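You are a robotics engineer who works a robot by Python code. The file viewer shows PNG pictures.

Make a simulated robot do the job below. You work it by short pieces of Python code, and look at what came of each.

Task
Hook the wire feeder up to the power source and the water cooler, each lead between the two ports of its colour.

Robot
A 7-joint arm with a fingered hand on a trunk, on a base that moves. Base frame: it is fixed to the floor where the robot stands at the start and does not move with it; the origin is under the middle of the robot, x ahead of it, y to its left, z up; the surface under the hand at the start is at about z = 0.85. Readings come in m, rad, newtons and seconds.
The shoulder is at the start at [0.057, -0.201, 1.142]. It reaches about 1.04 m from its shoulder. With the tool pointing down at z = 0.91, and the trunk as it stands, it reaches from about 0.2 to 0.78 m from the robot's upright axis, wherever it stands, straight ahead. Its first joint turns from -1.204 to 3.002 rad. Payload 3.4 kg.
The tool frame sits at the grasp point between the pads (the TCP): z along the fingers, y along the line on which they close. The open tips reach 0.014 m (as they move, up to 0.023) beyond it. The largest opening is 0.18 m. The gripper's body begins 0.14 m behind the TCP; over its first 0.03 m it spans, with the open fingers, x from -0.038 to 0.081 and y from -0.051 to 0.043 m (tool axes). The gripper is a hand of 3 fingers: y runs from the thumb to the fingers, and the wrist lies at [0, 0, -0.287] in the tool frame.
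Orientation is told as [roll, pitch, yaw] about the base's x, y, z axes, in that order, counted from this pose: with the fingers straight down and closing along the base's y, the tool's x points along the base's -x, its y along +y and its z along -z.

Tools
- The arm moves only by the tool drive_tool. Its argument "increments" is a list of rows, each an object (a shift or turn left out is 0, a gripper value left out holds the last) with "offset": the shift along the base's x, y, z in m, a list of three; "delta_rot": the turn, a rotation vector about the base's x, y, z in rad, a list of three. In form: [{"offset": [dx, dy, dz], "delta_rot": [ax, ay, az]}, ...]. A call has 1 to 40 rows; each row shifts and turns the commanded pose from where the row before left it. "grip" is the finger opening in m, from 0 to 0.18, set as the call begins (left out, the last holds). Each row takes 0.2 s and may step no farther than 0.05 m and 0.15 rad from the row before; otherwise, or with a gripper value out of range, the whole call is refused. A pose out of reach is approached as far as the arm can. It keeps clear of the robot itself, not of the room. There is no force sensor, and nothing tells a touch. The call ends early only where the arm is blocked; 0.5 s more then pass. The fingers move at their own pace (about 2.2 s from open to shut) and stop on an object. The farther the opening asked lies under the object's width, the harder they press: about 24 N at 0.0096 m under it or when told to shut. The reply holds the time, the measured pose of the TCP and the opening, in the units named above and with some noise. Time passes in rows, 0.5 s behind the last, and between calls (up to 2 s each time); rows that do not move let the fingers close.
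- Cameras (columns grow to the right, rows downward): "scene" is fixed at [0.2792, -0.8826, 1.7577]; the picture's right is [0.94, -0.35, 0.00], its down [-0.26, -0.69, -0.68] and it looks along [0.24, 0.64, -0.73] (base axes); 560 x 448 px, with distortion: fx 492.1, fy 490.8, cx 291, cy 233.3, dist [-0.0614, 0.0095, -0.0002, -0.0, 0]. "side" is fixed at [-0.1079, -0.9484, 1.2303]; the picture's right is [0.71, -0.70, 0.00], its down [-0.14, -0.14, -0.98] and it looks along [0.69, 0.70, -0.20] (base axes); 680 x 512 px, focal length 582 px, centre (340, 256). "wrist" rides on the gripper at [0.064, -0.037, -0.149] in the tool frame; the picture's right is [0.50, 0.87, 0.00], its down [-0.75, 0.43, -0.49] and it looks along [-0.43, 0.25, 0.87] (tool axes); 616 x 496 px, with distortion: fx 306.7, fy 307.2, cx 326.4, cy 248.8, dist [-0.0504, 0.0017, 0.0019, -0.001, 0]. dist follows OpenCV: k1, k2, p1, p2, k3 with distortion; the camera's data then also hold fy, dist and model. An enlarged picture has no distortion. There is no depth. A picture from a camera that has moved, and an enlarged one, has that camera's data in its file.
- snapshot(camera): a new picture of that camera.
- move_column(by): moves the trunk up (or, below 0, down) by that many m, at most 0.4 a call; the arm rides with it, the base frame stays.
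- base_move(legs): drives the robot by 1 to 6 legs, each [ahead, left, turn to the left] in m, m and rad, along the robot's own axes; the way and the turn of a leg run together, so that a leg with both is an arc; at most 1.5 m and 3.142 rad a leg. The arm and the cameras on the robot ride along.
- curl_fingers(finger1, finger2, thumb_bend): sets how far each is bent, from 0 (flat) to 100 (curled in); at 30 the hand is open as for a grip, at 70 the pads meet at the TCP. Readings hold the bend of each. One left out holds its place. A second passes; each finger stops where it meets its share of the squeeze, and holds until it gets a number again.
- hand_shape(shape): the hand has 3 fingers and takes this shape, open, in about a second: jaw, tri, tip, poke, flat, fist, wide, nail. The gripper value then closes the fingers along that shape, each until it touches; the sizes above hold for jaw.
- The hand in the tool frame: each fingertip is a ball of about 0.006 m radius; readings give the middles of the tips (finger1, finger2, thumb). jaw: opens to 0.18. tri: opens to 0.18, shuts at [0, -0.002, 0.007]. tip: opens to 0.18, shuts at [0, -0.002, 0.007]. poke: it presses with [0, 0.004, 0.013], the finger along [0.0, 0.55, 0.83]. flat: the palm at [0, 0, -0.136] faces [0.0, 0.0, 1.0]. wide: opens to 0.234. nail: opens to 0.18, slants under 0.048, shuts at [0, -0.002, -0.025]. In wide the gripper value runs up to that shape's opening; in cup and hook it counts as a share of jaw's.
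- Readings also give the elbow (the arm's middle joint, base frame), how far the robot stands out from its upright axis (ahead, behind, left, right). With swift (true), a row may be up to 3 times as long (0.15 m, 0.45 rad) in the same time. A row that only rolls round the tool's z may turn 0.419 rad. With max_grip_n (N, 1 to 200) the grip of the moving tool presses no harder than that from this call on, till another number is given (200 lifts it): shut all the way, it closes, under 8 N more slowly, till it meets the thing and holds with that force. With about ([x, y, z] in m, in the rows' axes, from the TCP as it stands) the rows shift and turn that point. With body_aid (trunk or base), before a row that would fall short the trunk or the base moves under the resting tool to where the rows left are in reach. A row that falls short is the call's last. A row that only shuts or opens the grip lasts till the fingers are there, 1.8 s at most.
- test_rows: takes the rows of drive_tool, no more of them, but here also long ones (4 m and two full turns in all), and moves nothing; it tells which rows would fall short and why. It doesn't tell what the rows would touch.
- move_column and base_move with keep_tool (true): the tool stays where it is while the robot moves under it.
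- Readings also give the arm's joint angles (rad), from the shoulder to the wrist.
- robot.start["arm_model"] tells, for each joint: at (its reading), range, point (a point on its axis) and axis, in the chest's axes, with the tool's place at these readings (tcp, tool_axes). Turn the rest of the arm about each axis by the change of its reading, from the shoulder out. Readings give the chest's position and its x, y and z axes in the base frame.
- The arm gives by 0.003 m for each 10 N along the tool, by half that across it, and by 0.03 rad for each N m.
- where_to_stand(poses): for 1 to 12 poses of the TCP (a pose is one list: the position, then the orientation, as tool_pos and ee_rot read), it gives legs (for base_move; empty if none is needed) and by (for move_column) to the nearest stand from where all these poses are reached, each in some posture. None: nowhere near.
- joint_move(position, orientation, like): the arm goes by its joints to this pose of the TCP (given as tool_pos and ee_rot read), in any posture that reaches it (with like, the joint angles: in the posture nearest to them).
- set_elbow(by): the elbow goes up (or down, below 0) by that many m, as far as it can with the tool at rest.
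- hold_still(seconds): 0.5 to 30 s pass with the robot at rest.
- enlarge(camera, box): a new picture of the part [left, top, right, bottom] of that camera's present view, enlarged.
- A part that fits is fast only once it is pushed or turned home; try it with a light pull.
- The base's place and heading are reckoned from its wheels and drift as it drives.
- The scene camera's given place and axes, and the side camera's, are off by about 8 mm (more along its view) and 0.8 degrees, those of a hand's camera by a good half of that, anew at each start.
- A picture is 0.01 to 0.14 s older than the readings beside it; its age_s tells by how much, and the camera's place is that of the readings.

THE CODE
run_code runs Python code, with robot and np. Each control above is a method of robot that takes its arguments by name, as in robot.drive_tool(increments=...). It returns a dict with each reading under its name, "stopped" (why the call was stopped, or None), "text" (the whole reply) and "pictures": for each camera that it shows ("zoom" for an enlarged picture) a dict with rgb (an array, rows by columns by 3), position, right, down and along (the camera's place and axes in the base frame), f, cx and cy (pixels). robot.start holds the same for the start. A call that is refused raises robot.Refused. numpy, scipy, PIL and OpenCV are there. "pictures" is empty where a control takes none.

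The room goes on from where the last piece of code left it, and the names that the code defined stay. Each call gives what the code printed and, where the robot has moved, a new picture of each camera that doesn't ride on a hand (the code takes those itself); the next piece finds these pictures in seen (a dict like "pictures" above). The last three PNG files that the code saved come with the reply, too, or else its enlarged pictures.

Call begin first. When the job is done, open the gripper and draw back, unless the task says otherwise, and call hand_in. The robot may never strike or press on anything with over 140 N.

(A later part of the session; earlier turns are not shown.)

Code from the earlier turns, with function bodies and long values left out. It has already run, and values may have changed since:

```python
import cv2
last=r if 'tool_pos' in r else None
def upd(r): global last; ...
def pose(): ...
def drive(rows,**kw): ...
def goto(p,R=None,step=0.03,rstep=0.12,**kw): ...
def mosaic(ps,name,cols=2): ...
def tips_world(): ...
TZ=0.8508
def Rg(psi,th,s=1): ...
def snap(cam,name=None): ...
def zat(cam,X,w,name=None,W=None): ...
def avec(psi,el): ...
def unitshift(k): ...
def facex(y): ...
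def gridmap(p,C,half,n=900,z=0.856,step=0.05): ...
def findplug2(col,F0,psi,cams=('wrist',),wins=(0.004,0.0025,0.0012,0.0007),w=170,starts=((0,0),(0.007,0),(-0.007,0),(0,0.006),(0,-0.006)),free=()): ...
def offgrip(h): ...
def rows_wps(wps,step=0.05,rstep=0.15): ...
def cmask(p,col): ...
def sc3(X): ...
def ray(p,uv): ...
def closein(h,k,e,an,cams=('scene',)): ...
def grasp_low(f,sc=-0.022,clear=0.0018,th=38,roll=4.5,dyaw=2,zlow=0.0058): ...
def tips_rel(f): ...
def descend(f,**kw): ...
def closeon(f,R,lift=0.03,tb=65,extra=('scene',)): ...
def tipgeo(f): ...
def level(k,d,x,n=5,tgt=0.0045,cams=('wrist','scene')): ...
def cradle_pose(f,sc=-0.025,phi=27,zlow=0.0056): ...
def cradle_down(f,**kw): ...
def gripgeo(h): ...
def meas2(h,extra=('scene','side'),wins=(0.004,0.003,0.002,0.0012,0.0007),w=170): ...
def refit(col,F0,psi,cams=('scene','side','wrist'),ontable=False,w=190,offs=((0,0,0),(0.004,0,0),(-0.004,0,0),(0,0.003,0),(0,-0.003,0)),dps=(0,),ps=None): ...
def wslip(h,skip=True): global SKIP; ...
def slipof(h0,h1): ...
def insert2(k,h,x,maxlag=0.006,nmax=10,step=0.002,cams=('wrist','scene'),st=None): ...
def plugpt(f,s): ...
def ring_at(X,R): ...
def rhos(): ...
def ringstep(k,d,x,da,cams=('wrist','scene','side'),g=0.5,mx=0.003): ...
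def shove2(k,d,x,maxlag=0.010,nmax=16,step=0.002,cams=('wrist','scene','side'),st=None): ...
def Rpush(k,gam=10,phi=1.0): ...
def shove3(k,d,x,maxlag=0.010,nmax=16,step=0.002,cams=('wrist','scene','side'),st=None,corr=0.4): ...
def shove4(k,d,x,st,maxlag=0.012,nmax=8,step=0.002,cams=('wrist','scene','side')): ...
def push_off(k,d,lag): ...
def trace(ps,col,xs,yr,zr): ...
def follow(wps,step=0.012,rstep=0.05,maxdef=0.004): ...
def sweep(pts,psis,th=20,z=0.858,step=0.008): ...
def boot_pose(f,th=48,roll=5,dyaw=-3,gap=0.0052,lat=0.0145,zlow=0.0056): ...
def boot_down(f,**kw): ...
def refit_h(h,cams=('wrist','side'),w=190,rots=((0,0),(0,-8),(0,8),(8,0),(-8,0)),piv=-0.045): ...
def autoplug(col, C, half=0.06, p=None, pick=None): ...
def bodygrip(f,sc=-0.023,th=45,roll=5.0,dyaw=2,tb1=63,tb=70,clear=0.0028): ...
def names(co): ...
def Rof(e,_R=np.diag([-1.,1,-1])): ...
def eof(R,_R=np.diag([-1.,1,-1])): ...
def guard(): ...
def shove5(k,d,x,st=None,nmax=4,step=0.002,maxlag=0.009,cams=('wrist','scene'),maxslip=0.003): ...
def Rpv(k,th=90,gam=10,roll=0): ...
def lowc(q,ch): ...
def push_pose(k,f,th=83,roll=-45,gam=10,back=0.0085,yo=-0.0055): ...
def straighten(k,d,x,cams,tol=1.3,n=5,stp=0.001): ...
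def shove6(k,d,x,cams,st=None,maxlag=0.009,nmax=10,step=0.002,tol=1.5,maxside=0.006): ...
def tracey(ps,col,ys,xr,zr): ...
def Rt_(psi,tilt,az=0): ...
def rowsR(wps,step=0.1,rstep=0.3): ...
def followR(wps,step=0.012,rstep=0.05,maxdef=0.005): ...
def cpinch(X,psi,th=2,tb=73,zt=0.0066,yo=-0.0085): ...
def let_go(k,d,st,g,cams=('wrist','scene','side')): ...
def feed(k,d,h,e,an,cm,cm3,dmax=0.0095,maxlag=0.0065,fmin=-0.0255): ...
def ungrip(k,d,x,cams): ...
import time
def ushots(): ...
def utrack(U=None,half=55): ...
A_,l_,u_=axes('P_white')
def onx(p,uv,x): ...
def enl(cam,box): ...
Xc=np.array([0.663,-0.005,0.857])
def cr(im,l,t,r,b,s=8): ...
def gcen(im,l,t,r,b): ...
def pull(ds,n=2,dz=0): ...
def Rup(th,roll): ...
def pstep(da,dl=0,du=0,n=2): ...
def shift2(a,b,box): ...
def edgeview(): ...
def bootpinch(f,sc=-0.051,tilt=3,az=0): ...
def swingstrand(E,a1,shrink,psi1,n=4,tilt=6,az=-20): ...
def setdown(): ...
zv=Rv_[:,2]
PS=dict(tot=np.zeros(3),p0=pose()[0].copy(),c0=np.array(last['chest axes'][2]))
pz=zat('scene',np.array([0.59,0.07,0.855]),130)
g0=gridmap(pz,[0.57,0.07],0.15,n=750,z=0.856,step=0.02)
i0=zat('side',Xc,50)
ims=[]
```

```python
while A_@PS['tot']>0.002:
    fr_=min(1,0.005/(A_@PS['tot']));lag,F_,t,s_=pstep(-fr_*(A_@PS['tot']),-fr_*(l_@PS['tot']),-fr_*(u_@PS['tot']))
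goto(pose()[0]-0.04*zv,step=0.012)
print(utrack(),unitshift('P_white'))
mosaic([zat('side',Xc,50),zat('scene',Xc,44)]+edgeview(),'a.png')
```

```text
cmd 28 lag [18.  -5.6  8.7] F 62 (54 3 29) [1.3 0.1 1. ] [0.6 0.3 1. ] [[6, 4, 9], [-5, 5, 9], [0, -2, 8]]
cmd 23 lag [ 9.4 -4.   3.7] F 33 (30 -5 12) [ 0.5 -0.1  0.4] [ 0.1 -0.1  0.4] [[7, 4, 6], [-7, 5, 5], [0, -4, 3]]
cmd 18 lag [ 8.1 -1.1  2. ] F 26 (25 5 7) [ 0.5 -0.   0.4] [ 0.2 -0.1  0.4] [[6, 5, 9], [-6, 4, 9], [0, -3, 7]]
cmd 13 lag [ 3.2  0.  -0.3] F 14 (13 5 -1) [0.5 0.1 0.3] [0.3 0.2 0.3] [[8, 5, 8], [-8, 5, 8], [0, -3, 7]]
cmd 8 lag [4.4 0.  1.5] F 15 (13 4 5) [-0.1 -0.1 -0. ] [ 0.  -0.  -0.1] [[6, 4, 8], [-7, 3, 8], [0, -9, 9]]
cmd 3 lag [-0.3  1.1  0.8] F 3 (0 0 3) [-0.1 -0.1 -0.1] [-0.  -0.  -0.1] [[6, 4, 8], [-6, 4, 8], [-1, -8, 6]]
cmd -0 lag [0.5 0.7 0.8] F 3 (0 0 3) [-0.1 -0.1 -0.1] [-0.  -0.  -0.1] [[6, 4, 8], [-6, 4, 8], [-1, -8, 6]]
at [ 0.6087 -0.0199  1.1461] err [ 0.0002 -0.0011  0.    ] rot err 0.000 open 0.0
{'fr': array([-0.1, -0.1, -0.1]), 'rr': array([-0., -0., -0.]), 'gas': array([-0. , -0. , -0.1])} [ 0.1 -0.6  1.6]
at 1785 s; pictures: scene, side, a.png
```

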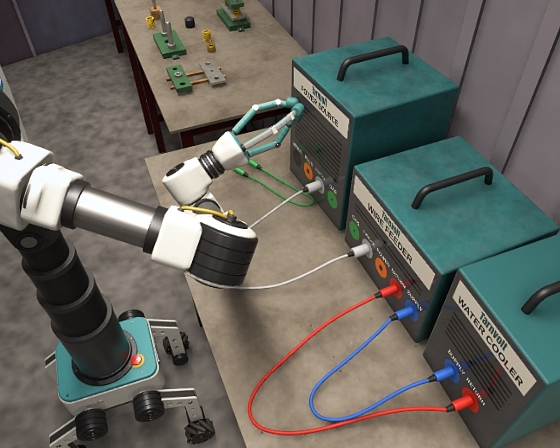

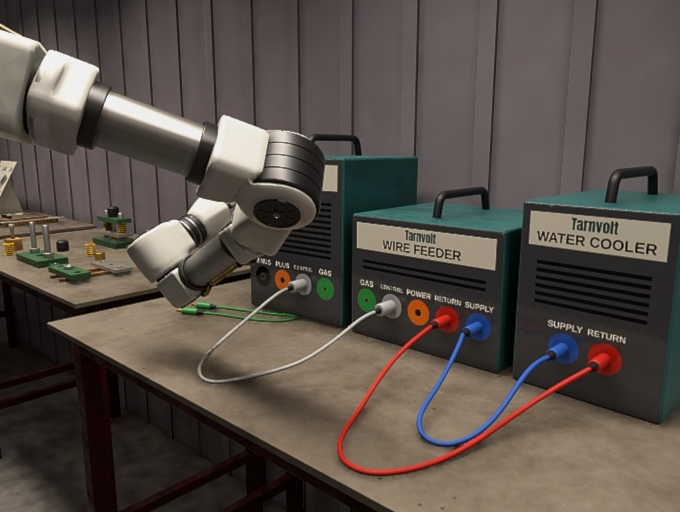

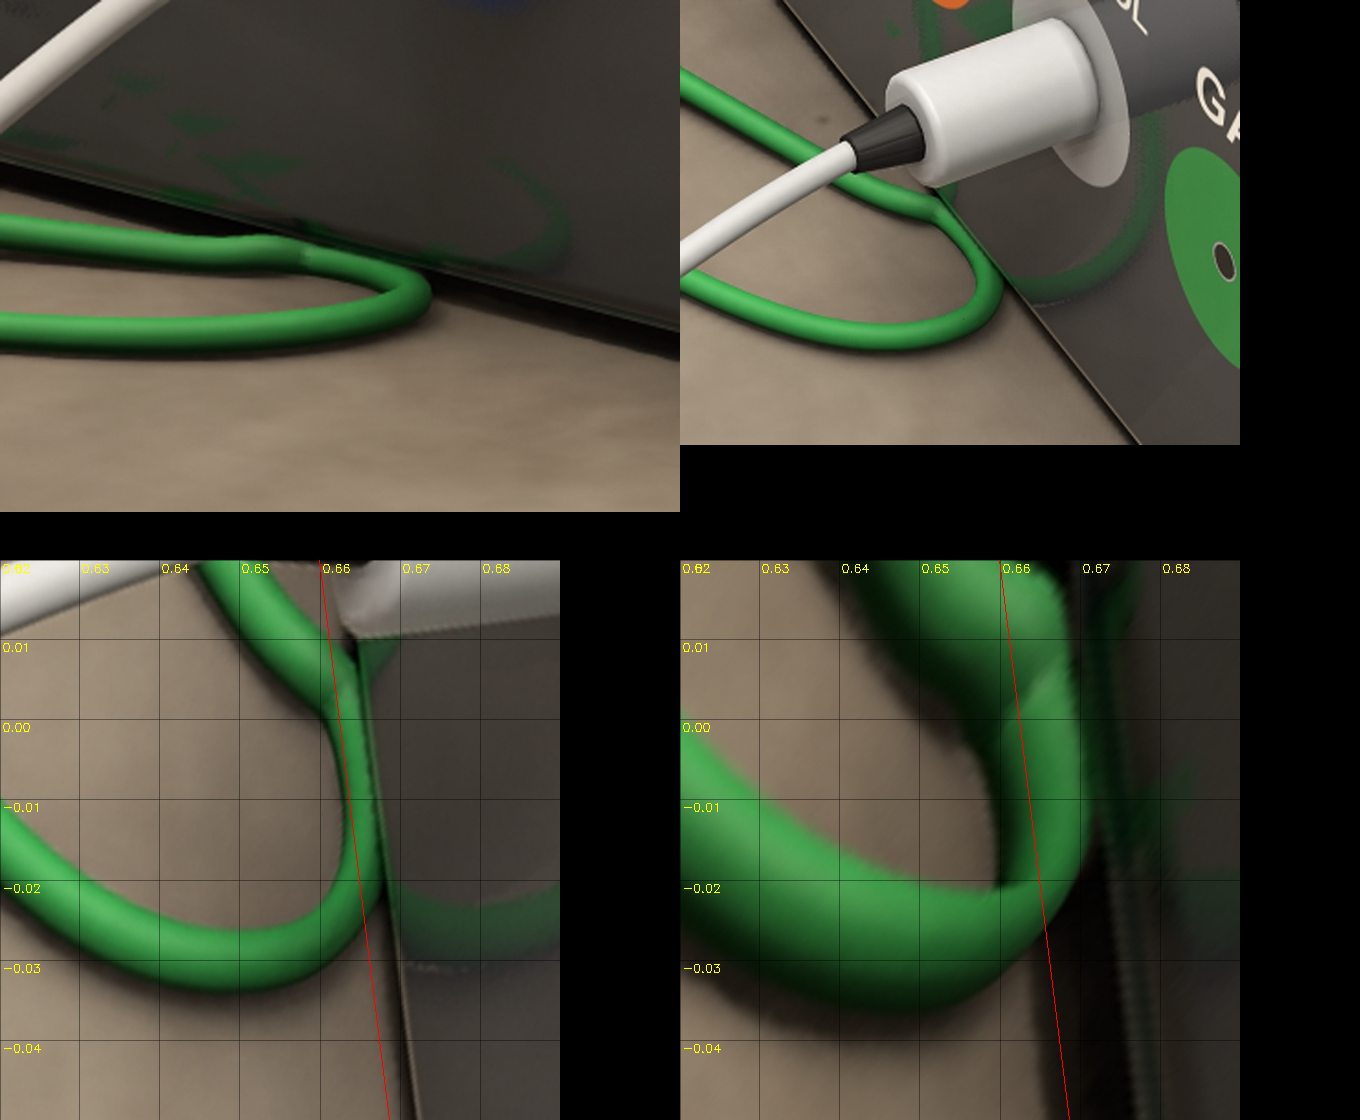

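```python
from scipy.interpolate import splprep,splev
class Rod:
    def __init__(s,pts,fc,fp,n=40):
        P=np.array(pts,float);tck,_=splprep(P.T,s=1.5e-6);uu=np.linspace(0,1,800);Q=np.array(splev(uu,tck)).T
        L=np.r_[0,np.cumsum(np.hypot(*np.diff(Q,axis=0).T))];ss=np.linspace(0,L[-1],n+1);X=np.c_[np.interp(ss,L,Q[:,0]),np.interp(ss,L,Q[:,1])]
        th=np.unwrap(np.arctan2(*np.diff(X,axis=0).T[::-1]));ds=L[-1]/n;s.L=L[-1]
        s.ln=np.r_[0.049,np.full(n,ds),0.049];th=np.r_[th[0],th,th[-1]];s.k0=np.diff(th);s.k=np.full(n+1,1/ds)
        x0=X[0]-0.049*np.array([np.cos(th[0]),np.sin(th[0])]);s.q=np.r_[x0,th];s.n=n;s.setf(fc,fp)
    def setf(s,fc,fp):
        n=s.n;s.f=np.r_[0.6*fp,0.4*fp,np.full(n-1,fc*s.ln[1]),0.4*fp,0.6*fp]
    def X(s,q=None):
        q=s.q if q is None else q;return q[:2]+np.r_[[[0,0]],np.cumsum(s.ln[:,None]*np.c_[np.cos(q[2:]),np.sin(q[2:])],0)]
    def J(s,q):
        m=len(s.ln);J=np.zeros((m+1,2,m+2));J[:,0,0]=1;J[:,1,1]=1;T=np.tril(np.ones((m+1,m)),-1)
        J[:,0,2:]=-T*s.ln*np.sin(q[2:]);J[:,1,2:]=T*s.ln*np.cos(q[2:]);return J
    def step(s,fix,visc=3e2,it=25):
        X0=s.X();q=s.q.copy();m=len(s.ln);D=np.zeros((m-1,m+2));i=np.arange(m-1);D[i,i+2]=-1;D[i,i+3]=1;K=D.T@(s.k[:,None]*D)
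        for k_ in range(it):
            X=s.X(q);J=s.J(q);r=X-X0;w=s.f/np.maximum(np.hypot(*r.T),2e-5 if k_>2 else 1e-3)+visc;tg=X0.copy()
            for j,p in fix.items(): w[j]=1e8;tg[j]=p
            Jf=J.reshape(-1,m+2);W=np.repeat(w,2);g=Jf.T@(W*(X-tg).ravel())+D.T@(s.k*(np.diff(q[2:])-s.k0))
            q-=np.linalg.solve(Jf.T@(W[:,None]*Jf)+K,g)
        s.q=q;return np.abs(s.X()-X0).max()
    def relax(s,fix,n=40):
        for i in range(n):
            if s.step(fix)<1.2e-4: break
    def depth(s): X=s.X();return X[:,0]-(0.6689-0.1245*(X[:,1]+0.044)+0.0004)
    def clamp(s): d_=s.depth();X=s.X();ii=np.argsort(-d_)[:3];return {int(j):X[j].copy() for j in ii}
    def carry(s,cl,end,pos,psi,n=8):
        a,b=(0,1) if end=='far' else (-1,-2);m=len(s.ln)+1;a%=m;b%=m;X=s.X();c=np.mean(list(cl.values()),0)
        r0=X[b]-c;r1=np.array(pos)-c;A0,A1=np.arctan2(*r0[::-1])%(2*np.pi),np.arctan2(*r1[::-1])%(2*np.pi);p0=np.arctan2(*(X[a]-X[b])[::-1])%(2*np.pi)
        for t in np.arange(1,n+1)/n:
            an=A0+(A1-A0)*t;rr=np.hypot(*r0)+(np.hypot(*r1)-np.hypot(*r0))*t;P=c+rr*np.array([np.cos(an),np.sin(an)]);ps=p0+(np.radians(psi)-p0)*t
            s.step({**cl,b:P,a:P+0.049*np.array([np.cos(ps),np.sin(ps)])},it=12)
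        s.relax(cl)
PTS=[(0.580,0.152),(0.590,0.125),(0.603,0.097),(0.620,0.066),(0.638,0.040),(0.652,0.021),(0.6615,0.008),(0.6655,-0.005),(0.6645,-0.018),(0.658,-0.028),(0.647,-0.031),(0.633,-0.027),(0.618,-0.015),(0.604,0.003),(0.590,0.030),(0.578,0.056),(0.563,0.086),(0.548,0.112),(0.532,0.135)]
def drawrods(Xs,name=None,n=450):
    im=np.full((n,n,3),255,np.uint8);mp=lambda X:np.c_[(X[:,0]-0.36)/0.45*n,(0.25-X[:,1])/0.45*n].astype(np.int32)
    cv2.polylines(im,[mp(np.array([[facex(-0.149),-0.149],[facex(0.113),0.113]]))],False,(0,0,0),1)
    for X,c in zip(Xs,[(180,180,180),(255,0,0),(0,140,0),(0,0,255)]): cv2.polylines(im,[mp(X)],False,c,1)
    return im
ims=[]
t0=time.time()
for fc,fp in [(100,40),(200,30),(300,50),(60,60),(400,20),(150,80)]:
    r=Rod(PTS,fc,fp);X=r.X();c=np.array([0.648,-0.012]);a=np.radians(38)
    Rm=np.array([[np.cos(a),-np.sin(a)],[np.sin(a),np.cos(a)]]);r.q[:2]=c+Rm@(X[0]-c);r.q[2:]+=a
    r.q[0]+=0.0055-r.depth().max();X0=r.X();cl=r.clamp()
    r.carry(cl,'far',(0.597,0.147),92);r.carry(cl,'near',(0.555,0.122),96);X1=r.X();r.relax({});X2=r.X()
    print(fc,fp,'L %.3f'%r.L,'pre far',X1[1].round(3),'near',X1[-2].round(3),'post far',X2[1].round(3),'near',X2[-2].round(3),'depth %.1f'%(r.depth().max()*1e3))
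    ims.append(drawrods([X0,X1,X2,np.array(PTS)]))
print(time.time()-t0);mosaic(ims,'a.png',cols=3)
```

```text
100 40 L 0.424 pre far [0.574 0.152] near [0.553 0.122] post far [0.58  0.145] near [0.548 0.131] depth 4.9
200 30 L 0.424 pre far [0.566 0.149] near [0.548 0.12 ] post far [0.57  0.142] near [0.541 0.126] depth 5.7
300 50 L 0.424 pre far [0.579 0.153] near [0.554 0.122] post far [0.583 0.147] near [0.551 0.127] depth 5.7
60 60 L 0.424 pre far [0.582 0.154] near [0.555 0.122] post far [0.59  0.148] near [0.552 0.132] depth 5.0
400 20 L 0.424 pre far [0.561 0.146] near [0.544 0.119] post far [0.561 0.139] near [0.538 0.122] depth 7.4
150 80 L 0.424 pre far [0.584 0.153] near [0.555 0.122] post far [0.593 0.148] near [0.554 0.127] depth 5.0
1.8301572799682617
at 1785 s; pictures: a.png
```

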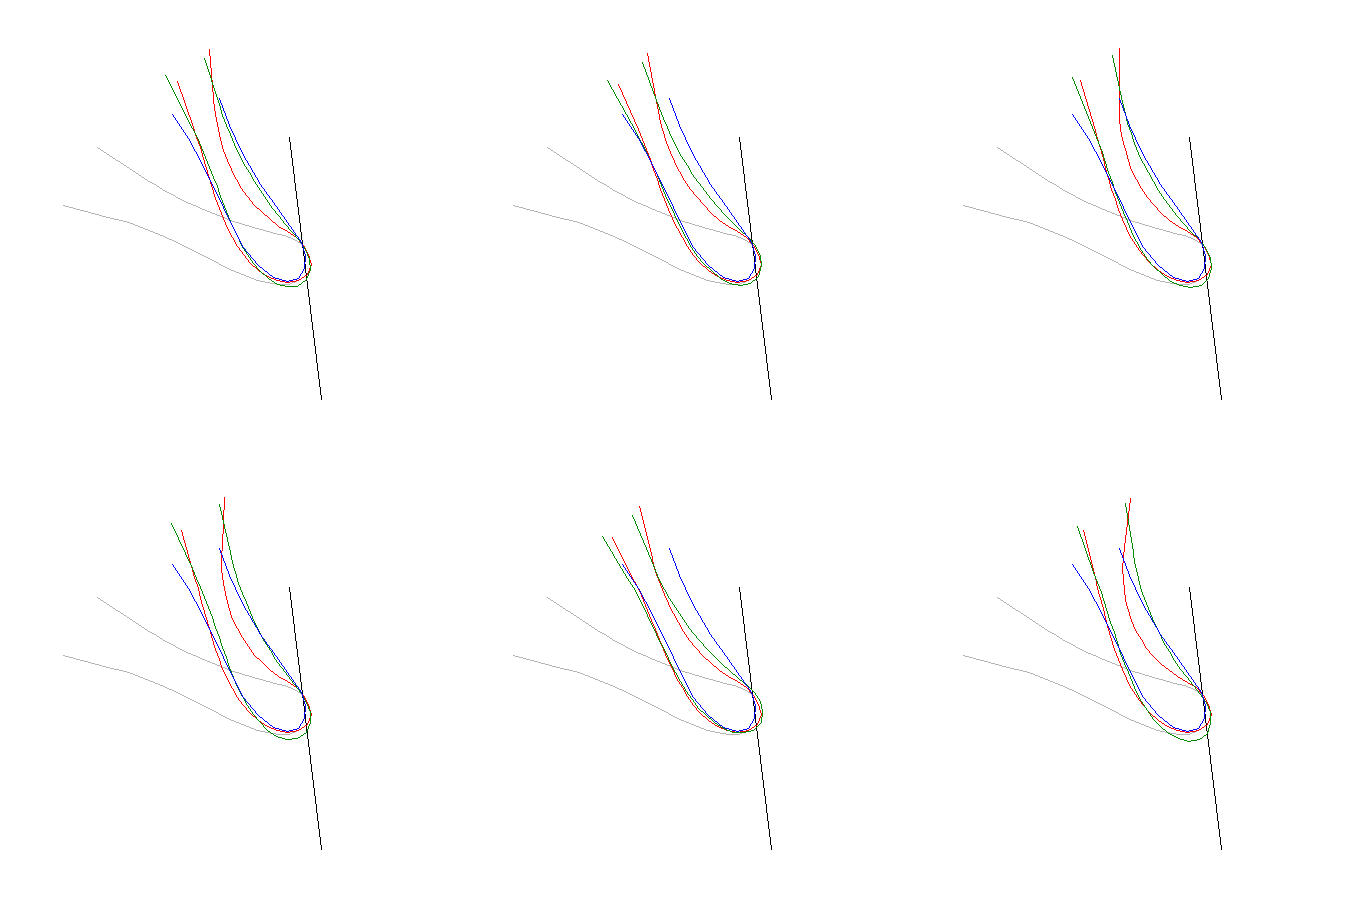

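```python
rng=np.random.default_rng(0)
def trial(par,far,near,draw=False):
    r=Rod(PTS,*par);r.q[0]+=0.0015-r.depth().max();X0=r.X();cl=r.clamp();c=np.mean(list(cl.values()),0)
    for end,v,Lm in (('far',far,0.185),('near',near,0.20)):
        if v is None: continue
        ang,fr_,psi=v;P=c+Lm*fr_*np.array([np.cos(np.radians(ang)),np.sin(np.radians(ang))]);r.carry(cl,end,P,psi,n=6)
    X1=r.X();d1=r.depth();bad=((d1>0.003)&(X1[:,1]<0.115)).any()
    r.relax({});X2=r.X();d_=r.depth()[X2[:,1]<0.115].max()
    return (d_*1e3,bad,drawrods([X0,X1,X2])) if draw else (d_*1e3,bad)
res=[];t0=time.time()
while time.time()-t0<100:
    def smp(lo,hi):
        if rng.random()<0.15: return None
        a=rng.uniform(lo,hi);return (a,rng.uniform(0.6,0.97),a+rng.uniform(-70,70))
    far,near=smp(98,220),smp(98,230)
    d_,bad=trial((100,45),far,near)
    if not bad: res.append((d_,far,near))
res.sort(key=lambda x:x[0]);print(len(res))
ims=[]
for d_,far,near in res[:9]:
    d2=[round(trial(p,far,near)[0],1) for p in ((60,25),(200,30),(150,80))]
    print('%.1f'%d_,d2,None if far is None else np.round(far,2),None if near is None else np.round(near,2));ims.append(trial((100,45),far,near,True)[2])
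mosaic(ims,'a.png',cols=3)
```

```text
327
-4.4 [np.float64(-1.7), np.float64(0.2), np.float64(-11.3)] None [99.57  0.62 32.81]
-3.8 [np.float64(-1.8), np.float64(-0.4), np.float64(-6.5)] [107.92   0.92 169.76] [99.6   0.78 55.18]
-3.8 [np.float64(-1.5), np.float64(-0.7), np.float64(-7.3)] [103.25   0.9   91.41] [99.31  0.74 40.32]
-3.7 [np.float64(-2.2), np.float64(-0.6), np.float64(-4.0)] [109.42   0.67 177.08] [ 98.39   0.63 123.44]
-3.5 [np.float64(-1.9), np.float64(-0.6), np.float64(-5.1)] [111.01   0.8   92.81] [100.2    0.66 105.78]
-3.4 [np.float64(-0.9), np.float64(-2.2), np.float64(-4.6)] [124.74   0.87  80.08] [181.52   0.84 125.8 ]
-3.3 [np.float64(-0.9), np.float64(-2.3), np.float64(-4.8)] [119.07   0.9  144.42] [181.04   0.68 189.04]
-3.2 [np.float64(-0.8), np.float64(-2.1), np.float64(-3.6)] None [181.7    0.78 134.59]
-3.1 [np.float64(-0.8), np.float64(-2.0), np.float64(-4.3)] None [183.43   0.83 167.14]
at 1785 s; pictures: a.png
```

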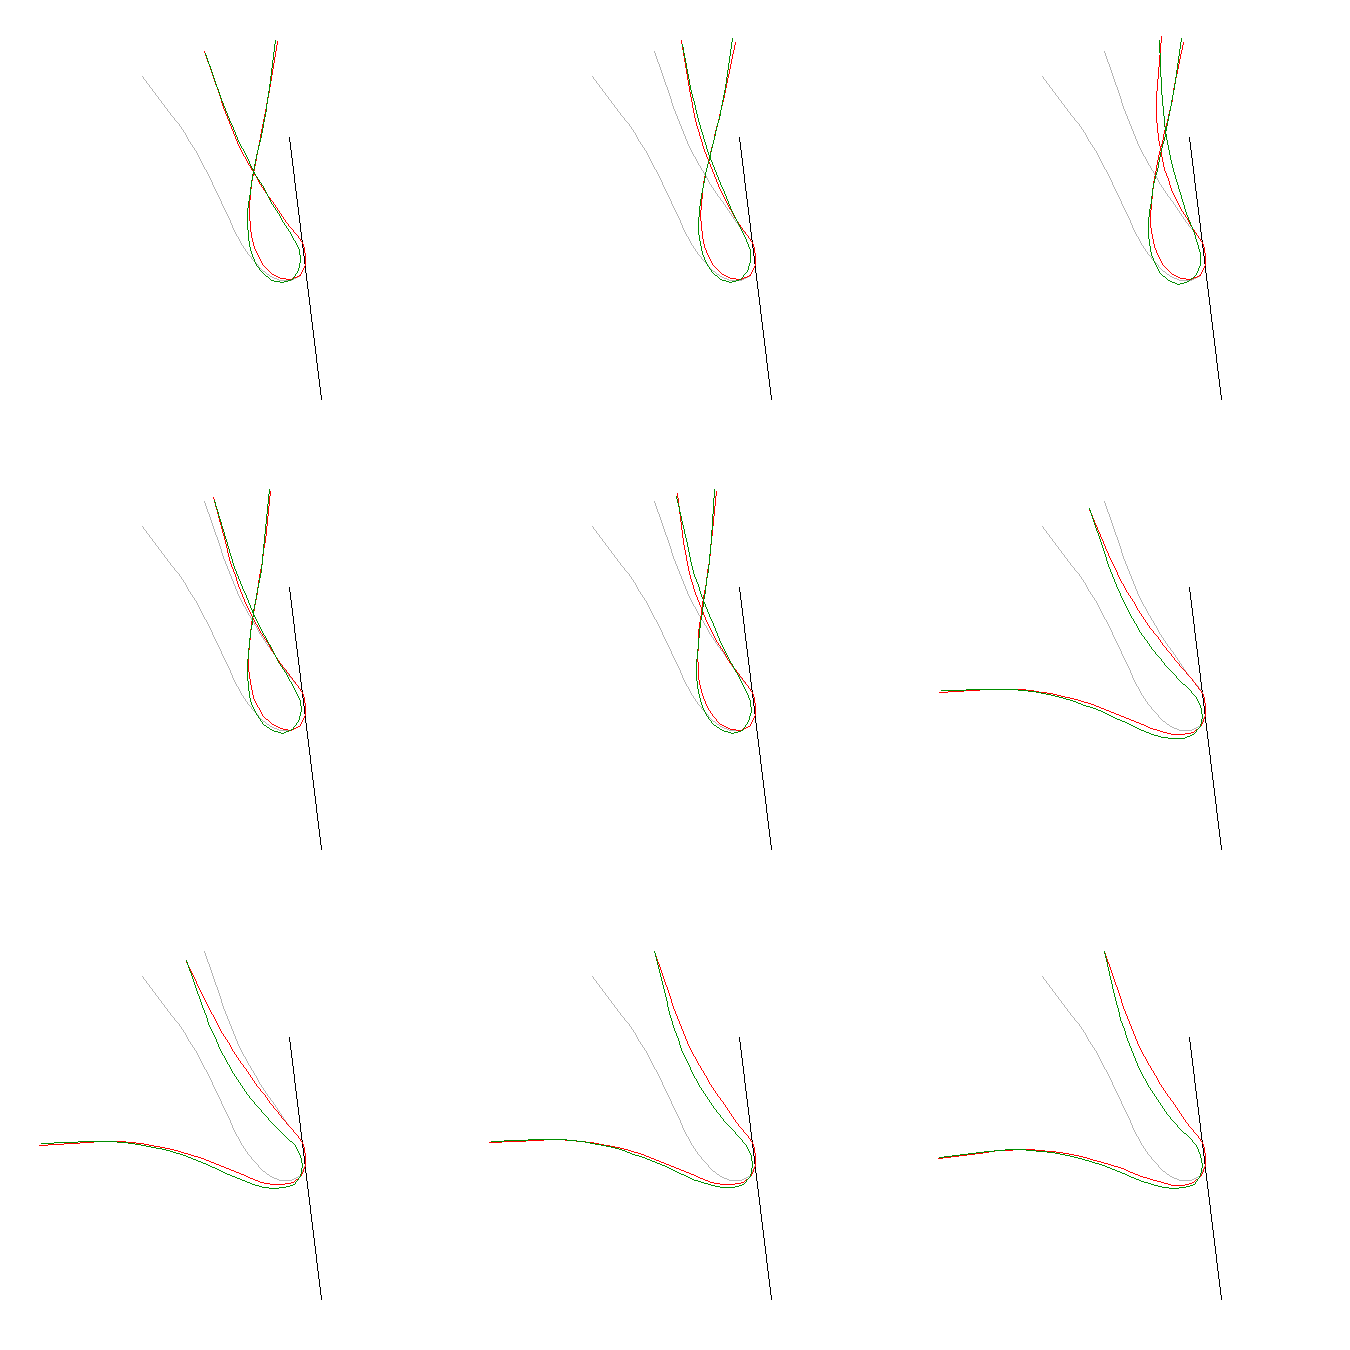

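```python
def trial2(par,P,psi,soft=1.0,hold=True,far=None):
    r=Rod(PTS,*par);r.k[-1]*=soft;r.q[0]+=0.0015-r.depth().max();X0=r.X();cl=r.clamp();m=len(r.ln)+1
    c=np.mean(list(cl.values()),0)
    if far is not None: r.carry(cl,'far',c+0.185*far[1]*np.array([np.cos(np.radians(far[0])),np.sin(np.radians(far[0]))]),far[2],n=6)
    X=r.X();b,a=m-2,m-1;r0=X[b]-c;r1=np.array(P)-c;A0,A1=np.arctan2(*r0[::-1])%(2*np.pi),np.arctan2(*r1[::-1])%(2*np.pi);p0=np.arctan2(*(X[a]-X[b])[::-1])%(2*np.pi)
    for t in np.arange(1,21)/20:
        an=A0+(A1-A0)*t;rr=np.hypot(*r0)+(np.hypot(*r1)-np.hypot(*r0))*t;Pp=c+rr*np.array([np.cos(an),np.sin(an)]);ps=p0+(np.radians(psi)-p0)*t
        fx={b:Pp,a:Pp+0.049*np.array([np.cos(ps),np.sin(ps)])};r.step({**cl,**fx},it=12)
    r.relax({**cl,**fx});X1=r.X()
    if hold: r.f[-8:]*=0.2
    r.relax(fx if hold else {},n=80);X2=r.X()
    return r.depth()[(X2[:,1]<0.115)&(np.arange(m)<m-4)].max()*1e3,drawrods([X0,X1,X2])
ims=[]
for P,psi in [((0.627,-0.11),367),((0.61,-0.125),367),((0.635,-0.215),363),((0.47,-0.06),200),((0.50,-0.11),230),((0.55,-0.17),270)]:
    ds_=[trial2(p,P,psi,soft)[0] for soft in (1,0.2) for p in ((100,45),(60,25),(200,30))]
    print(P,psi,np.round(ds_,1));ims.append(trial2((100,45),P,psi,0.5)[1])
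mosaic(ims,'a.png',cols=3)
```

```text
(0.627, -0.11) 367 [ -2.5 -80.6   4.8  47.8 -34.8  44. ]
(0.61, -0.125) 367 [-13.2 -99.4  -5.8  38.4 -46.8  35.4]
(0.635, -0.215) 363 [ -8.1 -84.9  -6.7  12.7 -25.7  10.4]
(0.47, -0.06) 200 [15.7 15.3 16.1 15.6 14.7 15.9]
(0.5, -0.11) 230 [24.2 24.6 24.1 24.6 25.9 24.4]
(0.55, -0.17) 270 [20.4 20.9 20.6 23.5 28.1 24. ]
at 1785 s; pictures: a.png
```

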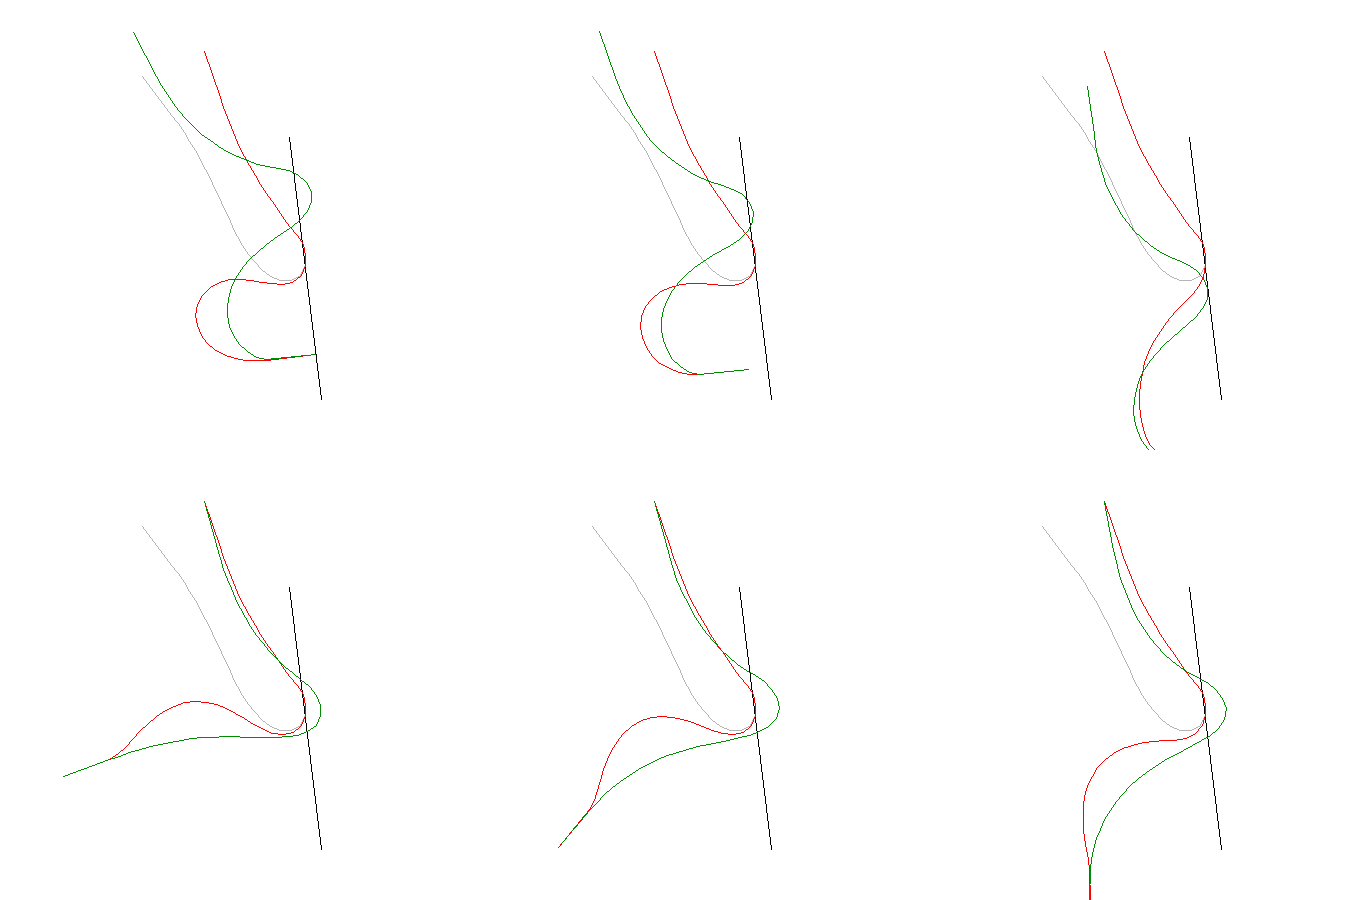

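```python
import copy as _cp
def present(par):
    r=Rod(PTS,*par);r.k0[:14]*=0.15
    r.relax({},n=10);r.q[0]+=0.002-r.depth().max();return r
PARS=[(100,45),(60,25),(200,30),(150,60),(250,18)]
BASE=[present(p) for p in PARS]
def trial3(far,near,draw=False):
    o=[]
    for r0 in BASE:
        r=_cp.deepcopy(r0);X0=r.X();cl=r.clamp();c=np.mean(list(cl.values()),0)
        for end,v,j in (('far',far,1),('near',near,-2)):
            if v is None: continue
            ang,dr,psi=v;P=c+(np.hypot(*(X0[j]-c))+dr)*np.array([np.cos(np.radians(ang)),np.sin(np.radians(ang))]);r.carry(cl,end,P,psi,n=6)
        X1=r.X();r.relax({});X2=r.X();o.append(r.depth()[X2[:,1]<0.115].max()*1e3)
        if draw: return drawrods([X0,X1,X2])
    return np.array(o)
X=BASE[0].X();c=np.mean(list(BASE[0].clamp().values()),0);print('radii',np.hypot(*(X[1]-c)),np.hypot(*(X[-2]-c)),np.degrees(np.arctan2(*(X[1]-c)[::-1])),np.degrees(np.arctan2(*(X[-2]-c)[::-1])))
for far in (None,(104,0,92),(135,0,145)):
    for near in ((100,-0.02,80),(108,-0.01,90),(165,0.025,165),(175,0.03,175),(185,0.035,185),(195,0.035,195),(205,0.035,205)):
        o=trial3(far,near);print(far,near,o.round(1),'%.1f'%o.mean())
```

```text
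radii 0.17906586921850767 0.19360497301449714 117.51391885736196 133.31250466756092
None (100, -0.02, 80) [-3.4 -2.2  0.2 -2.8  1.5] -1.3
None (108, -0.01, 90) [0.6 0.8 2.2 0.8 2.9] 1.5
None (165, 0.025, 165) [-1.3  0.   0.4 -1.4  0.9] -0.3
None (175, 0.03, 175) [-1.9  0.2 -0.4 -2.2  0.2] -0.8
None (185, 0.035, 185) [-1.9  0.2 -0.6 -2.7  0. ] -1.0
None (195, 0.035, 195) [-0.5  0.2  0.2 -2.6 -0. ] -0.5
None (205, 0.035, 205) [ 1.6  0.3  0.5 -1.3 -0. ] 0.2
(104, 0, 92) (100, -0.02, 80) [-0.4 -0.8  1.7  0.6  2.8] 0.8
(104, 0, 92) (108, -0.01, 90) [3.2 2.  4.2 3.8 4.5] 3.5
(104, 0, 92) (165, 0.025, 165) [1.2 1.4 1.5 1.2 1.6] 1.4
(104, 0, 92) (175, 0.03, 175) [0.8 1.9 1.2 0.9 1.3] 1.2
(104, 0, 92) (185, 0.035, 185) [0.3 2.5 1.  0.1 1.5] 1.1
(104, 0, 92) (195, 0.035, 195) [ 1.   2.6  1.7 -0.5  1.5] 1.3
(104, 0, 92) (205, 0.035, 205) [ 3.9  2.8  2.1 -0.   1.6] 2.1
(135, 0, 145) (100, -0.02, 80) [2.2 2.  2.2 2.  2.3] 2.1
(135, 0, 145) (108, -0.01, 90) [2.5 2.5 2.4 2.5 2.4] 2.5
(135, 0, 145) (165, 0.025, 165) [-1.8 -0.2 -1.1 -1.8 -0.6] -1.1
(135, 0, 145) (175, 0.03, 175) [-1.9  0.3 -1.4 -2.9 -1. ] -1.4
(135, 0, 145) (185, 0.035, 185) [-1.2  0.4 -0.6 -2.8 -0.5] -0.9
(135, 0, 145) (195, 0.035, 195) [ 0.1  0.4  0.3 -1.8 -0.4] -0.3
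(135, 0, 145) (205, 0.035, 205) [ 1.9  0.4  0.6 -0.1 -0.4] 0.5
at 1785 s; pictures: none, as the robot has not moved
```

```python
followR([([0.57,0.0,1.13],Rup(80,-45)),([0.53,0.02,1.11],Rg(25,45))],step=0.02,rstep=0.1)
upd(robot.curl_fingers(finger1=70,finger2=70,thumb_bend=61))
goto([0.52,0.08,1.03],Rg(90,10),step=0.025,rstep=0.12)
goto([0.545,0.115,0.935],Rg(122,0),step=0.025,rstep=0.12)
W_=snap('wrist')
out=autoplug('green',[0.54,0.17,0],half=0.06,p=W_)
c=min([o_[0] for o_ in out],key=lambda c:c[0])
fg,o=findplug2('green',c+0.018*avec(np.radians(122),0),122,cams=('wrist','side'))
i0=bootpinch(fg)
swingstrand((0.648,-0.025),178,-0.03,180,n=5,tilt=0)
mosaic([gridmap(W_,[0.57,0.07],0.15,n=600,z=0.857,step=0.02),i0,snap('wrist'),zat('side',np.array([0.56,-0.02,0.86]),150)],'a.png')
```

```text
at [0.5684 0.0011 1.1304] err [-0.0016  0.0011  0.0004] rot err 0.005 open 0.0
   finger give 0.0 [ 1.12  0.59 -1.75  2.32 -0.41 -1.65  2.41] {'elbow': 0.201, 'wrist': 0.258, 'fore': 0.208}
at [0.5301 0.0202 1.1107] err [0.0001 0.0002 0.0007] rot err 0.003 open 0.0
   finger give 0.0 [ 1.04  0.57 -1.16  2.46  0.59 -1.68  2.68] {'elbow': 0.194, 'wrist': 0.394, 'fore': 0.367}
at [0.5205 0.0801 1.0297] err [ 0.0005  0.0001 -0.0003] rot err 0.006 open 0.0157
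at [0.5463 0.116  0.9334] err [ 0.0013  0.001  -0.0016] rot err 0.001 open 0.0157
blob [0.5615 0.1731 0.8584] axis 115 area 624 [17. 37.]
blob [0.516  0.155  0.8584] axis 120 area 589 [16. 37.]
F [0.5061 0.1708 0.8613] psi 120.3 el 0.0 n [217, 197] med 0.08 {'r': 0.0076, 'Lb': 0.0361, 'rp': 0.0028, 'Lp': 0.0155, 'rb0': 0.0056, 'rb1': 0.004, 'Lboot': 0.0128, 'id': 4.0}
at [0.5382 0.1314 0.8944] err [-0.0001  0.0006 -0.0005] rot err 0.007 open 0.0134
settled 1 err mm [ 0.7  2.  -0.6] rot [ 0.003 -0.003 -0.004]
[[-46.9, -9.9, 1.3], [-58.3, -9.6, 1.4], [-52.3, 18.5, -0.2]]
[[0.0054, 0.0076, 0.0091], [-0.0047, 0.0094, 0.0078], [0.0005, -0.0053, 0.0064]] [68.0, 69.0, 69.0] [[-46.4, -14.4, 1.0], [-56.5, -16.2, 2.6], [-51.3, -1.4, 3.3]]
rad 0.189 a0 125 psi0 121
at [0.5134 0.1054 0.8699] err [-0.0001  0.0008 -0.0005] rot err 0.005 open 0.0009
at [0.4915 0.0794 0.8712] err [0.0002 0.0015 0.0008] rot err 0.002 open 0.001
at [0.4746 0.0459 0.869 ] err [ 0.0006 -0.0017 -0.0014] rot err 0.006 open 0.001
at [0.4609 0.0157 0.8701] err [-0.0012  0.0011 -0.0003] rot err 0.010 open 0.001
at [ 0.4574 -0.021   0.8716] err [ 0.0014 -0.0007  0.0012] rot err 0.008 open 0.0008
[[0.0065, 0.0087, 0.0087], [-0.0063, 0.0098, 0.0088], [0.0005, -0.0053, 0.0064]]
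at 1811 s; pictures: scene, side, a.png
```

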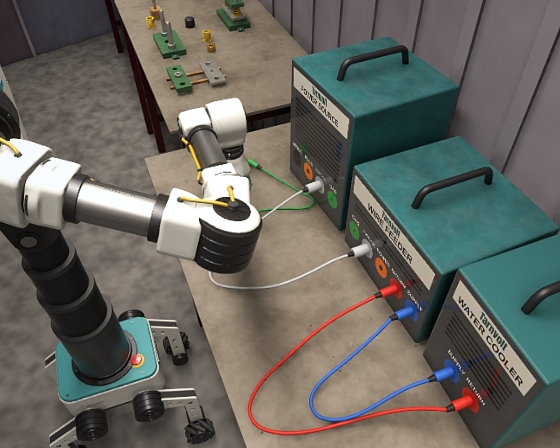

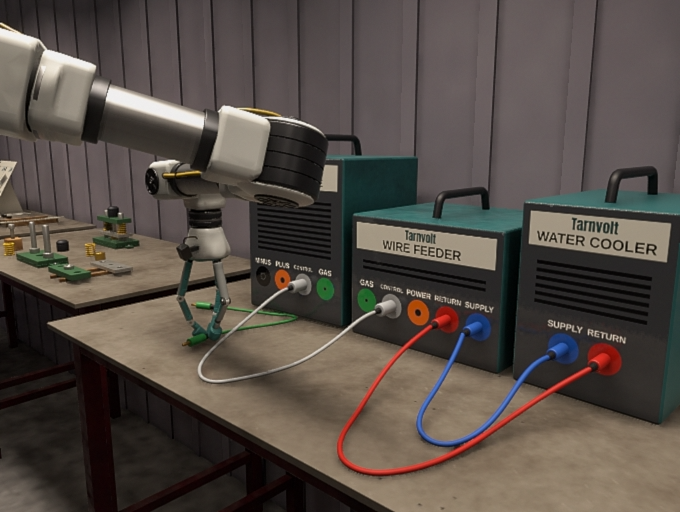

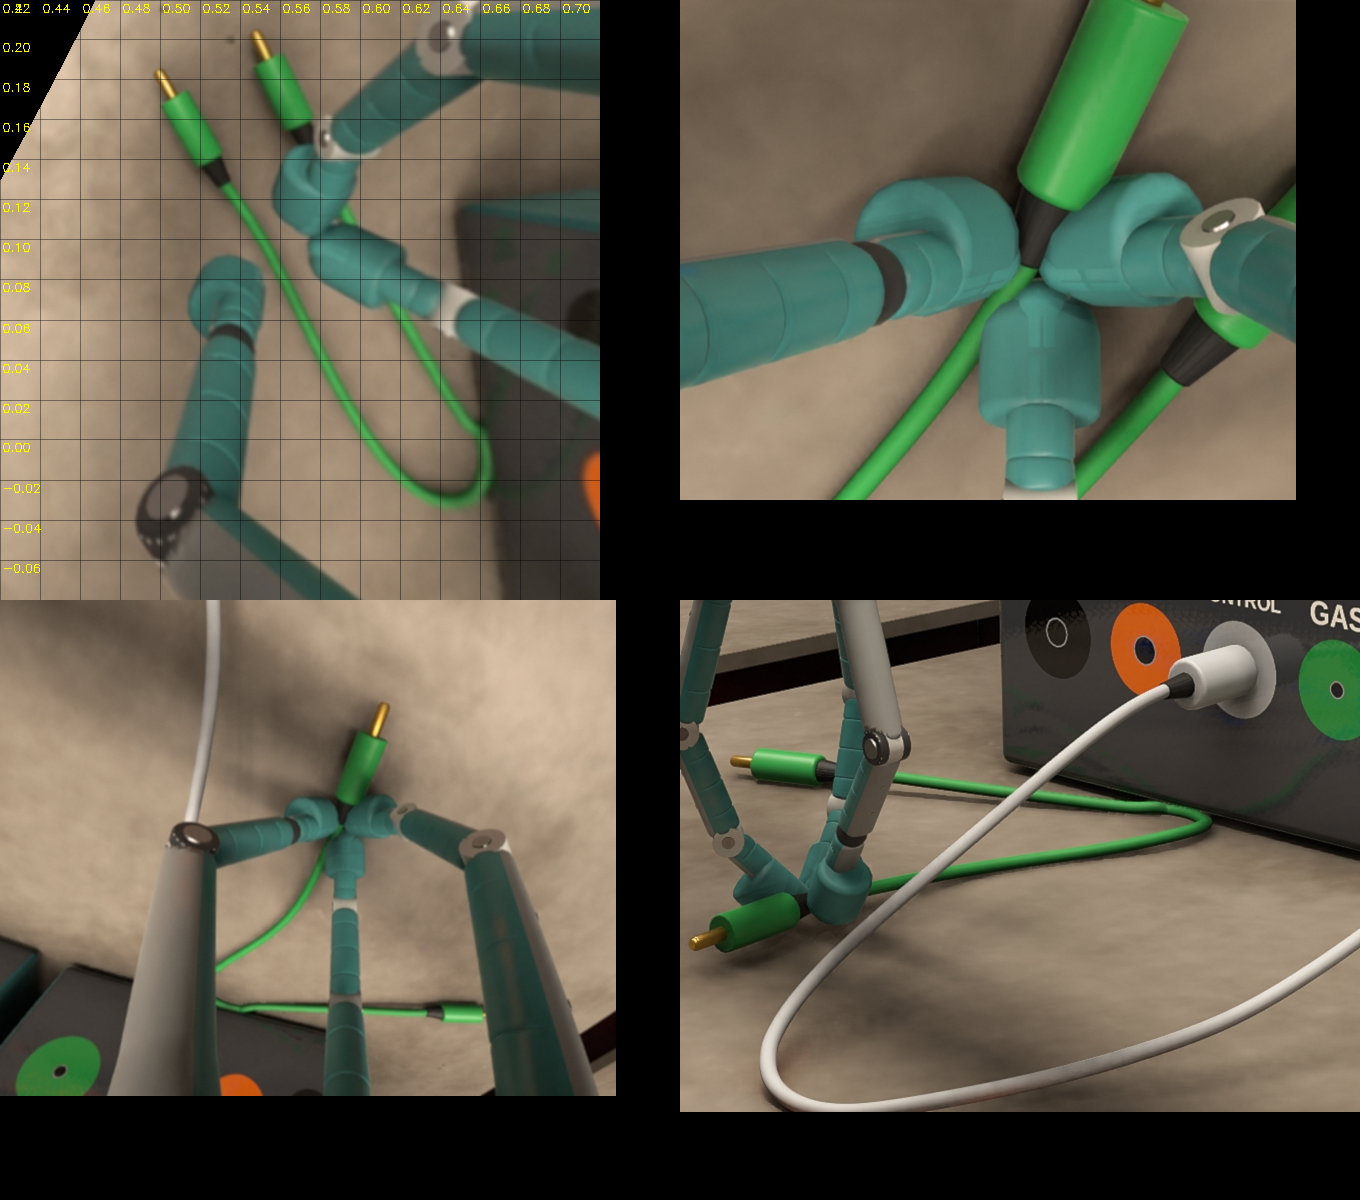

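```python
dv=avec(np.radians(181),0);PL=dict(tot=0,p0=pose()[0].copy(),c0=np.array(last['chest axes'][2]))
for i in range(14):
    dz=np.clip(TZ+0.0088-tips_world()[:,2].min(),-0.0015,0.001)
    lag=pull(0.003,dz=dz*0.7)
    us=unitshift('P_white')
    if lag>0.0085 or (us is not None and us[2]<-1) or last['fingertips'][0][0]<0.002: break
mosaic([zat('side',Xc,50),zat('wrist',pose()[0],200),snap('wrist'),edgeview()[0]],'a.png')
```

```text
cmd 3 lag -0.0 [[6, 9, 9], [-6, 10, 9], [0, -5, 6]] tilt [0.1 0. ] z 11.3 [ 0.1 -0.6  1.5]
cmd 6 lag 0.3 [[7, 8, 9], [-6, 9, 8], [0, -5, 6]] tilt [0.3 0. ] z 9.7 [ 0.1 -0.6  1.5]
cmd 9 lag 0.3 [[7, 8, 9], [-6, 9, 8], [0, -5, 6]] tilt [ 0.5 -0.1] z 8.9 [ 0.1 -0.7  1.5]
cmd 12 lag 3.3 [[7, 8, 9], [-6, 9, 8], [0, -5, 6]] tilt [ 0.7 -0.1] z 9.5 [ 0.1 -0.6  1.5]
cmd 15 lag 3.2 [[7, 8, 9], [-6, 9, 8], [0, -5, 6]] tilt [ 1.3 -0.2] z 8.9 [ 0.1 -0.6  1.5]
cmd 18 lag 3.3 [[6, 7, 8], [-8, 8, 9], [0, -7, 7]] tilt [ 1.  -0.2] z 8.9 [ 0.1 -0.6  1.4]
cmd 21 lag 5.3 [[6, 7, 7], [-8, 8, 9], [0, -7, 7]] tilt [ 1.4 -0.1] z 9.1 [ 0.1 -0.5  1.3]
cmd 24 lag 7.2 [[6, 7, 7], [-8, 8, 9], [1, -6, 8]] tilt [ 1.9 -0.2] z 9.8 [ 0.1 -0.6  1.5]
cmd 27 lag 4.8 [[3, 8, 6], [-10, 6, 9], [0, -5, 6]] tilt [ 1.3 -0.2] z 10.0 [ 0.1 -0.8  1.7]
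cmd 30 lag 6.8 [[3, 8, 8], [-8, 7, 9], [1, -4, 5]] tilt [ 1.4 -0.2] z 10.1 [ 0.1 -0.7  1.6]
cmd 33 lag 8.1 [[2, 9, 8], [-11, 7, 8], [0, -4, 5]] tilt [ 1.4 -0.2] z 11.6 [ 0.1 -0.6  1.6]
cmd 36 lag 10.1 [[1, 10, 8], [-10, 7, 9], [0, -4, 5]] tilt [ 1.6 -0.2] z 9.4 [ 0.1 -1.   2.1]
at 1820 s; pictures: scene, side, a.png
```

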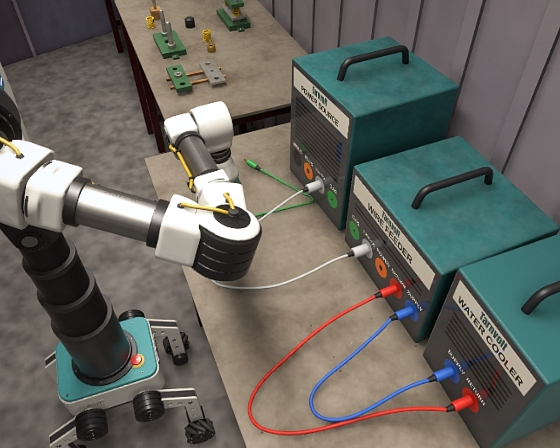

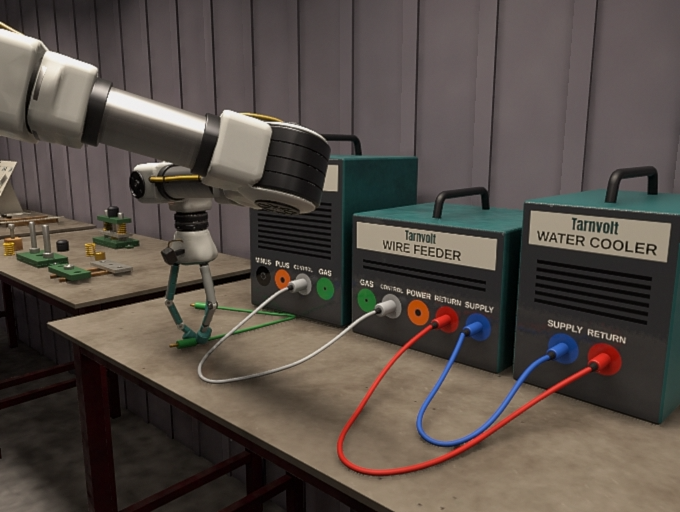

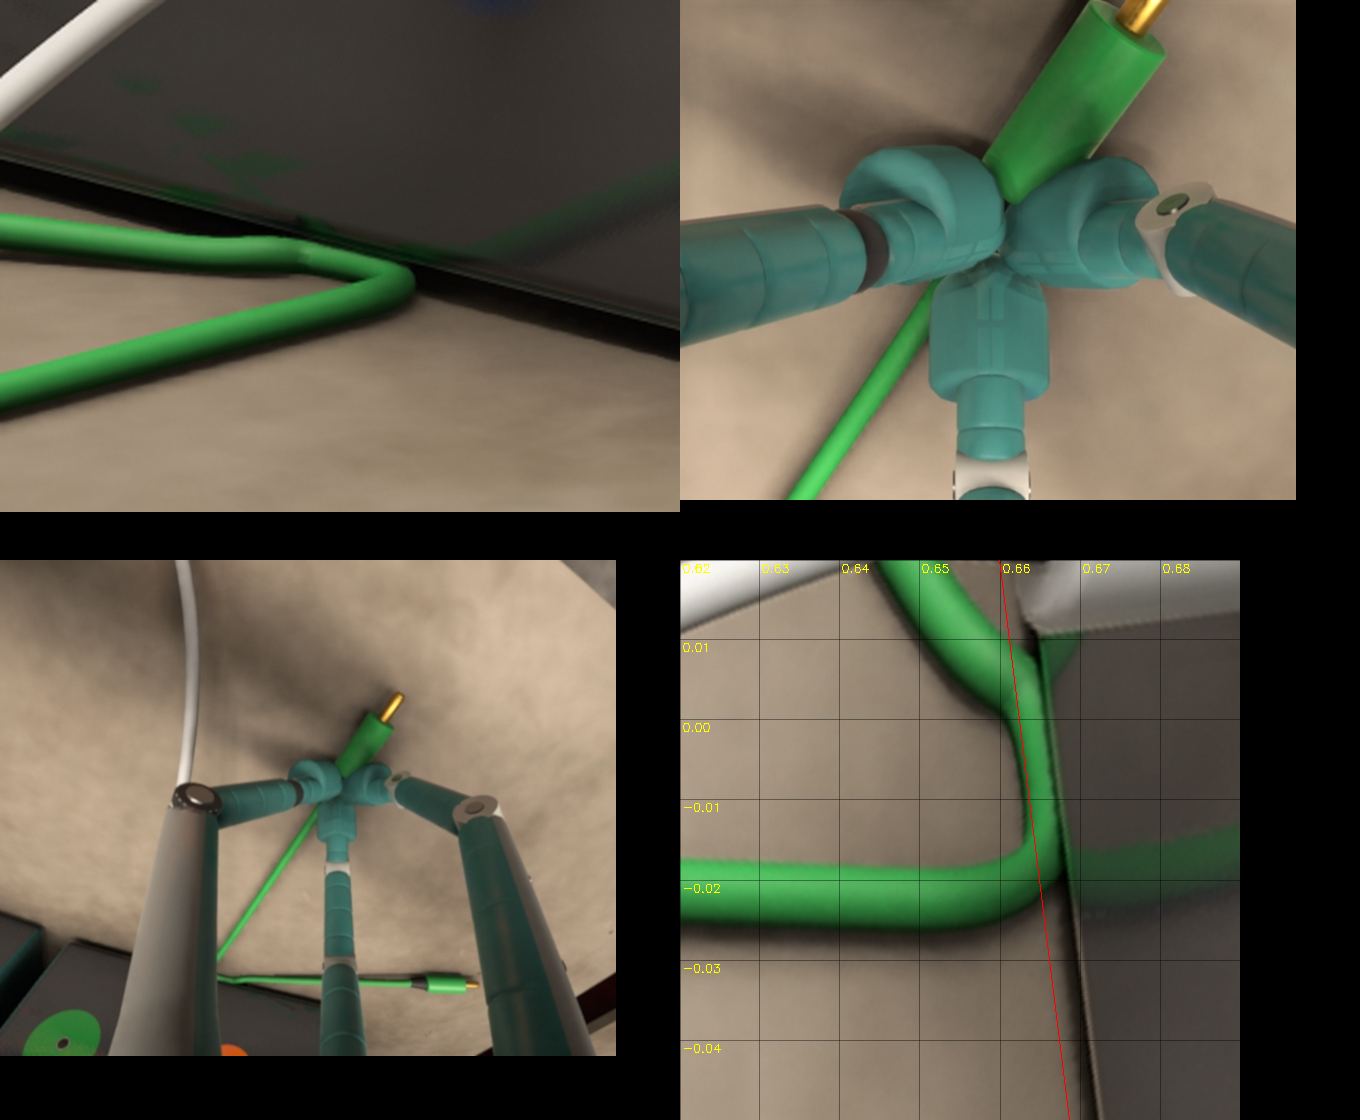

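```python
drive([{'offset':(-0.004*dv).tolist()}]*3)
drive([{'offset':[0,0,0.002]}]*2)
upd(robot.curl_fingers(thumb_bend=61));drive([{'offset':[0,0,0.01]}]*6)
goto([0.57,0.13,0.93],Rg(118,0),step=0.025,rstep=0.12)
W_=snap('wrist')
fg,o=findplug2('green',np.array([0.5615,0.1731,0])+0.018*avec(np.radians(115),0),115,cams=('wrist','side'))
i0=bootpinch(fg,tilt=5,az=-20)
swingstrand((0.663,-0.003),136,-0.025,142,n=2,tilt=0)
dv=avec(np.radians(137),0);drive([{'offset':(0.002*dv).tolist()}]*2);print(last['fingertips'])
setdown()
goto([0.50,-0.0,1.02],Rg(90,10),step=0.025,rstep=0.12)
g1=gridmap(snap('wrist'),[0.54,0.05],0.16,n=640,z=0.857,step=0.02)
mosaic([gridmap(W_,[0.54,0.05],0.16,n=640,z=0.857,step=0.02),g1,edgeview()[0]],'a.png')
```

```text
at [0.5671 0.1348 0.9274] err [-0.0029  0.0048 -0.0026] rot err 0.005 open 0.0158
F [0.5501 0.1886 0.8606] psi 115.6 el 0.0 n [214, 197] med 0.10 {'r': 0.0076, 'Lb': 0.0361, 'rp': 0.0028, 'Lp': 0.0155, 'rb0': 0.0056, 'rb1': 0.004, 'Lboot': 0.0128, 'id': 4.0}
at [0.5802 0.1445 0.8986] err [ 0.0014 -0.0018  0.0036] rot err 0.006 open 0.0129
settled 1 err mm [ 0.6 -0.6 -0.2] rot [-0.    -0.002 -0.003]
[[-44.4, -10.9, 1.3], [-56.2, -10.5, 1.7], [-51.4, 16.7, -0.6]]
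[[0.0068, 0.0081, 0.0081], [-0.0052, 0.0085, 0.0082], [0.0005, -0.0068, 0.0065]] [68.0, 69.0, 70.0] [[-43.8, -16.0, -0.1], [-55.8, -16.4, 0.5], [-50.1, -1.0, 1.0]]
rad 0.171 a0 119 psi0 116
at [0.5591 0.1312 0.8682] err [ 0.0003  0.0008 -0.0002] rot err 0.009 open 0.0014
at [0.5376 0.1137 0.8699] err [-0.0001 -0.0016  0.0015] rot err 0.007 open 0.0014
[[0.0068, 0.0081, 0.0081], [-0.0044, 0.0081, 0.0083], [0.0005, -0.0068, 0.0065]]
[[0.0068, 0.0081, 0.0081], [-0.0044, 0.0081, 0.0083], [0.0005, -0.0068, 0.0065]]
at [0.5014 0.0027 1.0195] err [ 0.0014  0.0027 -0.0005] rot err 0.009 open 0.0138
at 1846 s; pictures: scene, side, a.png
```

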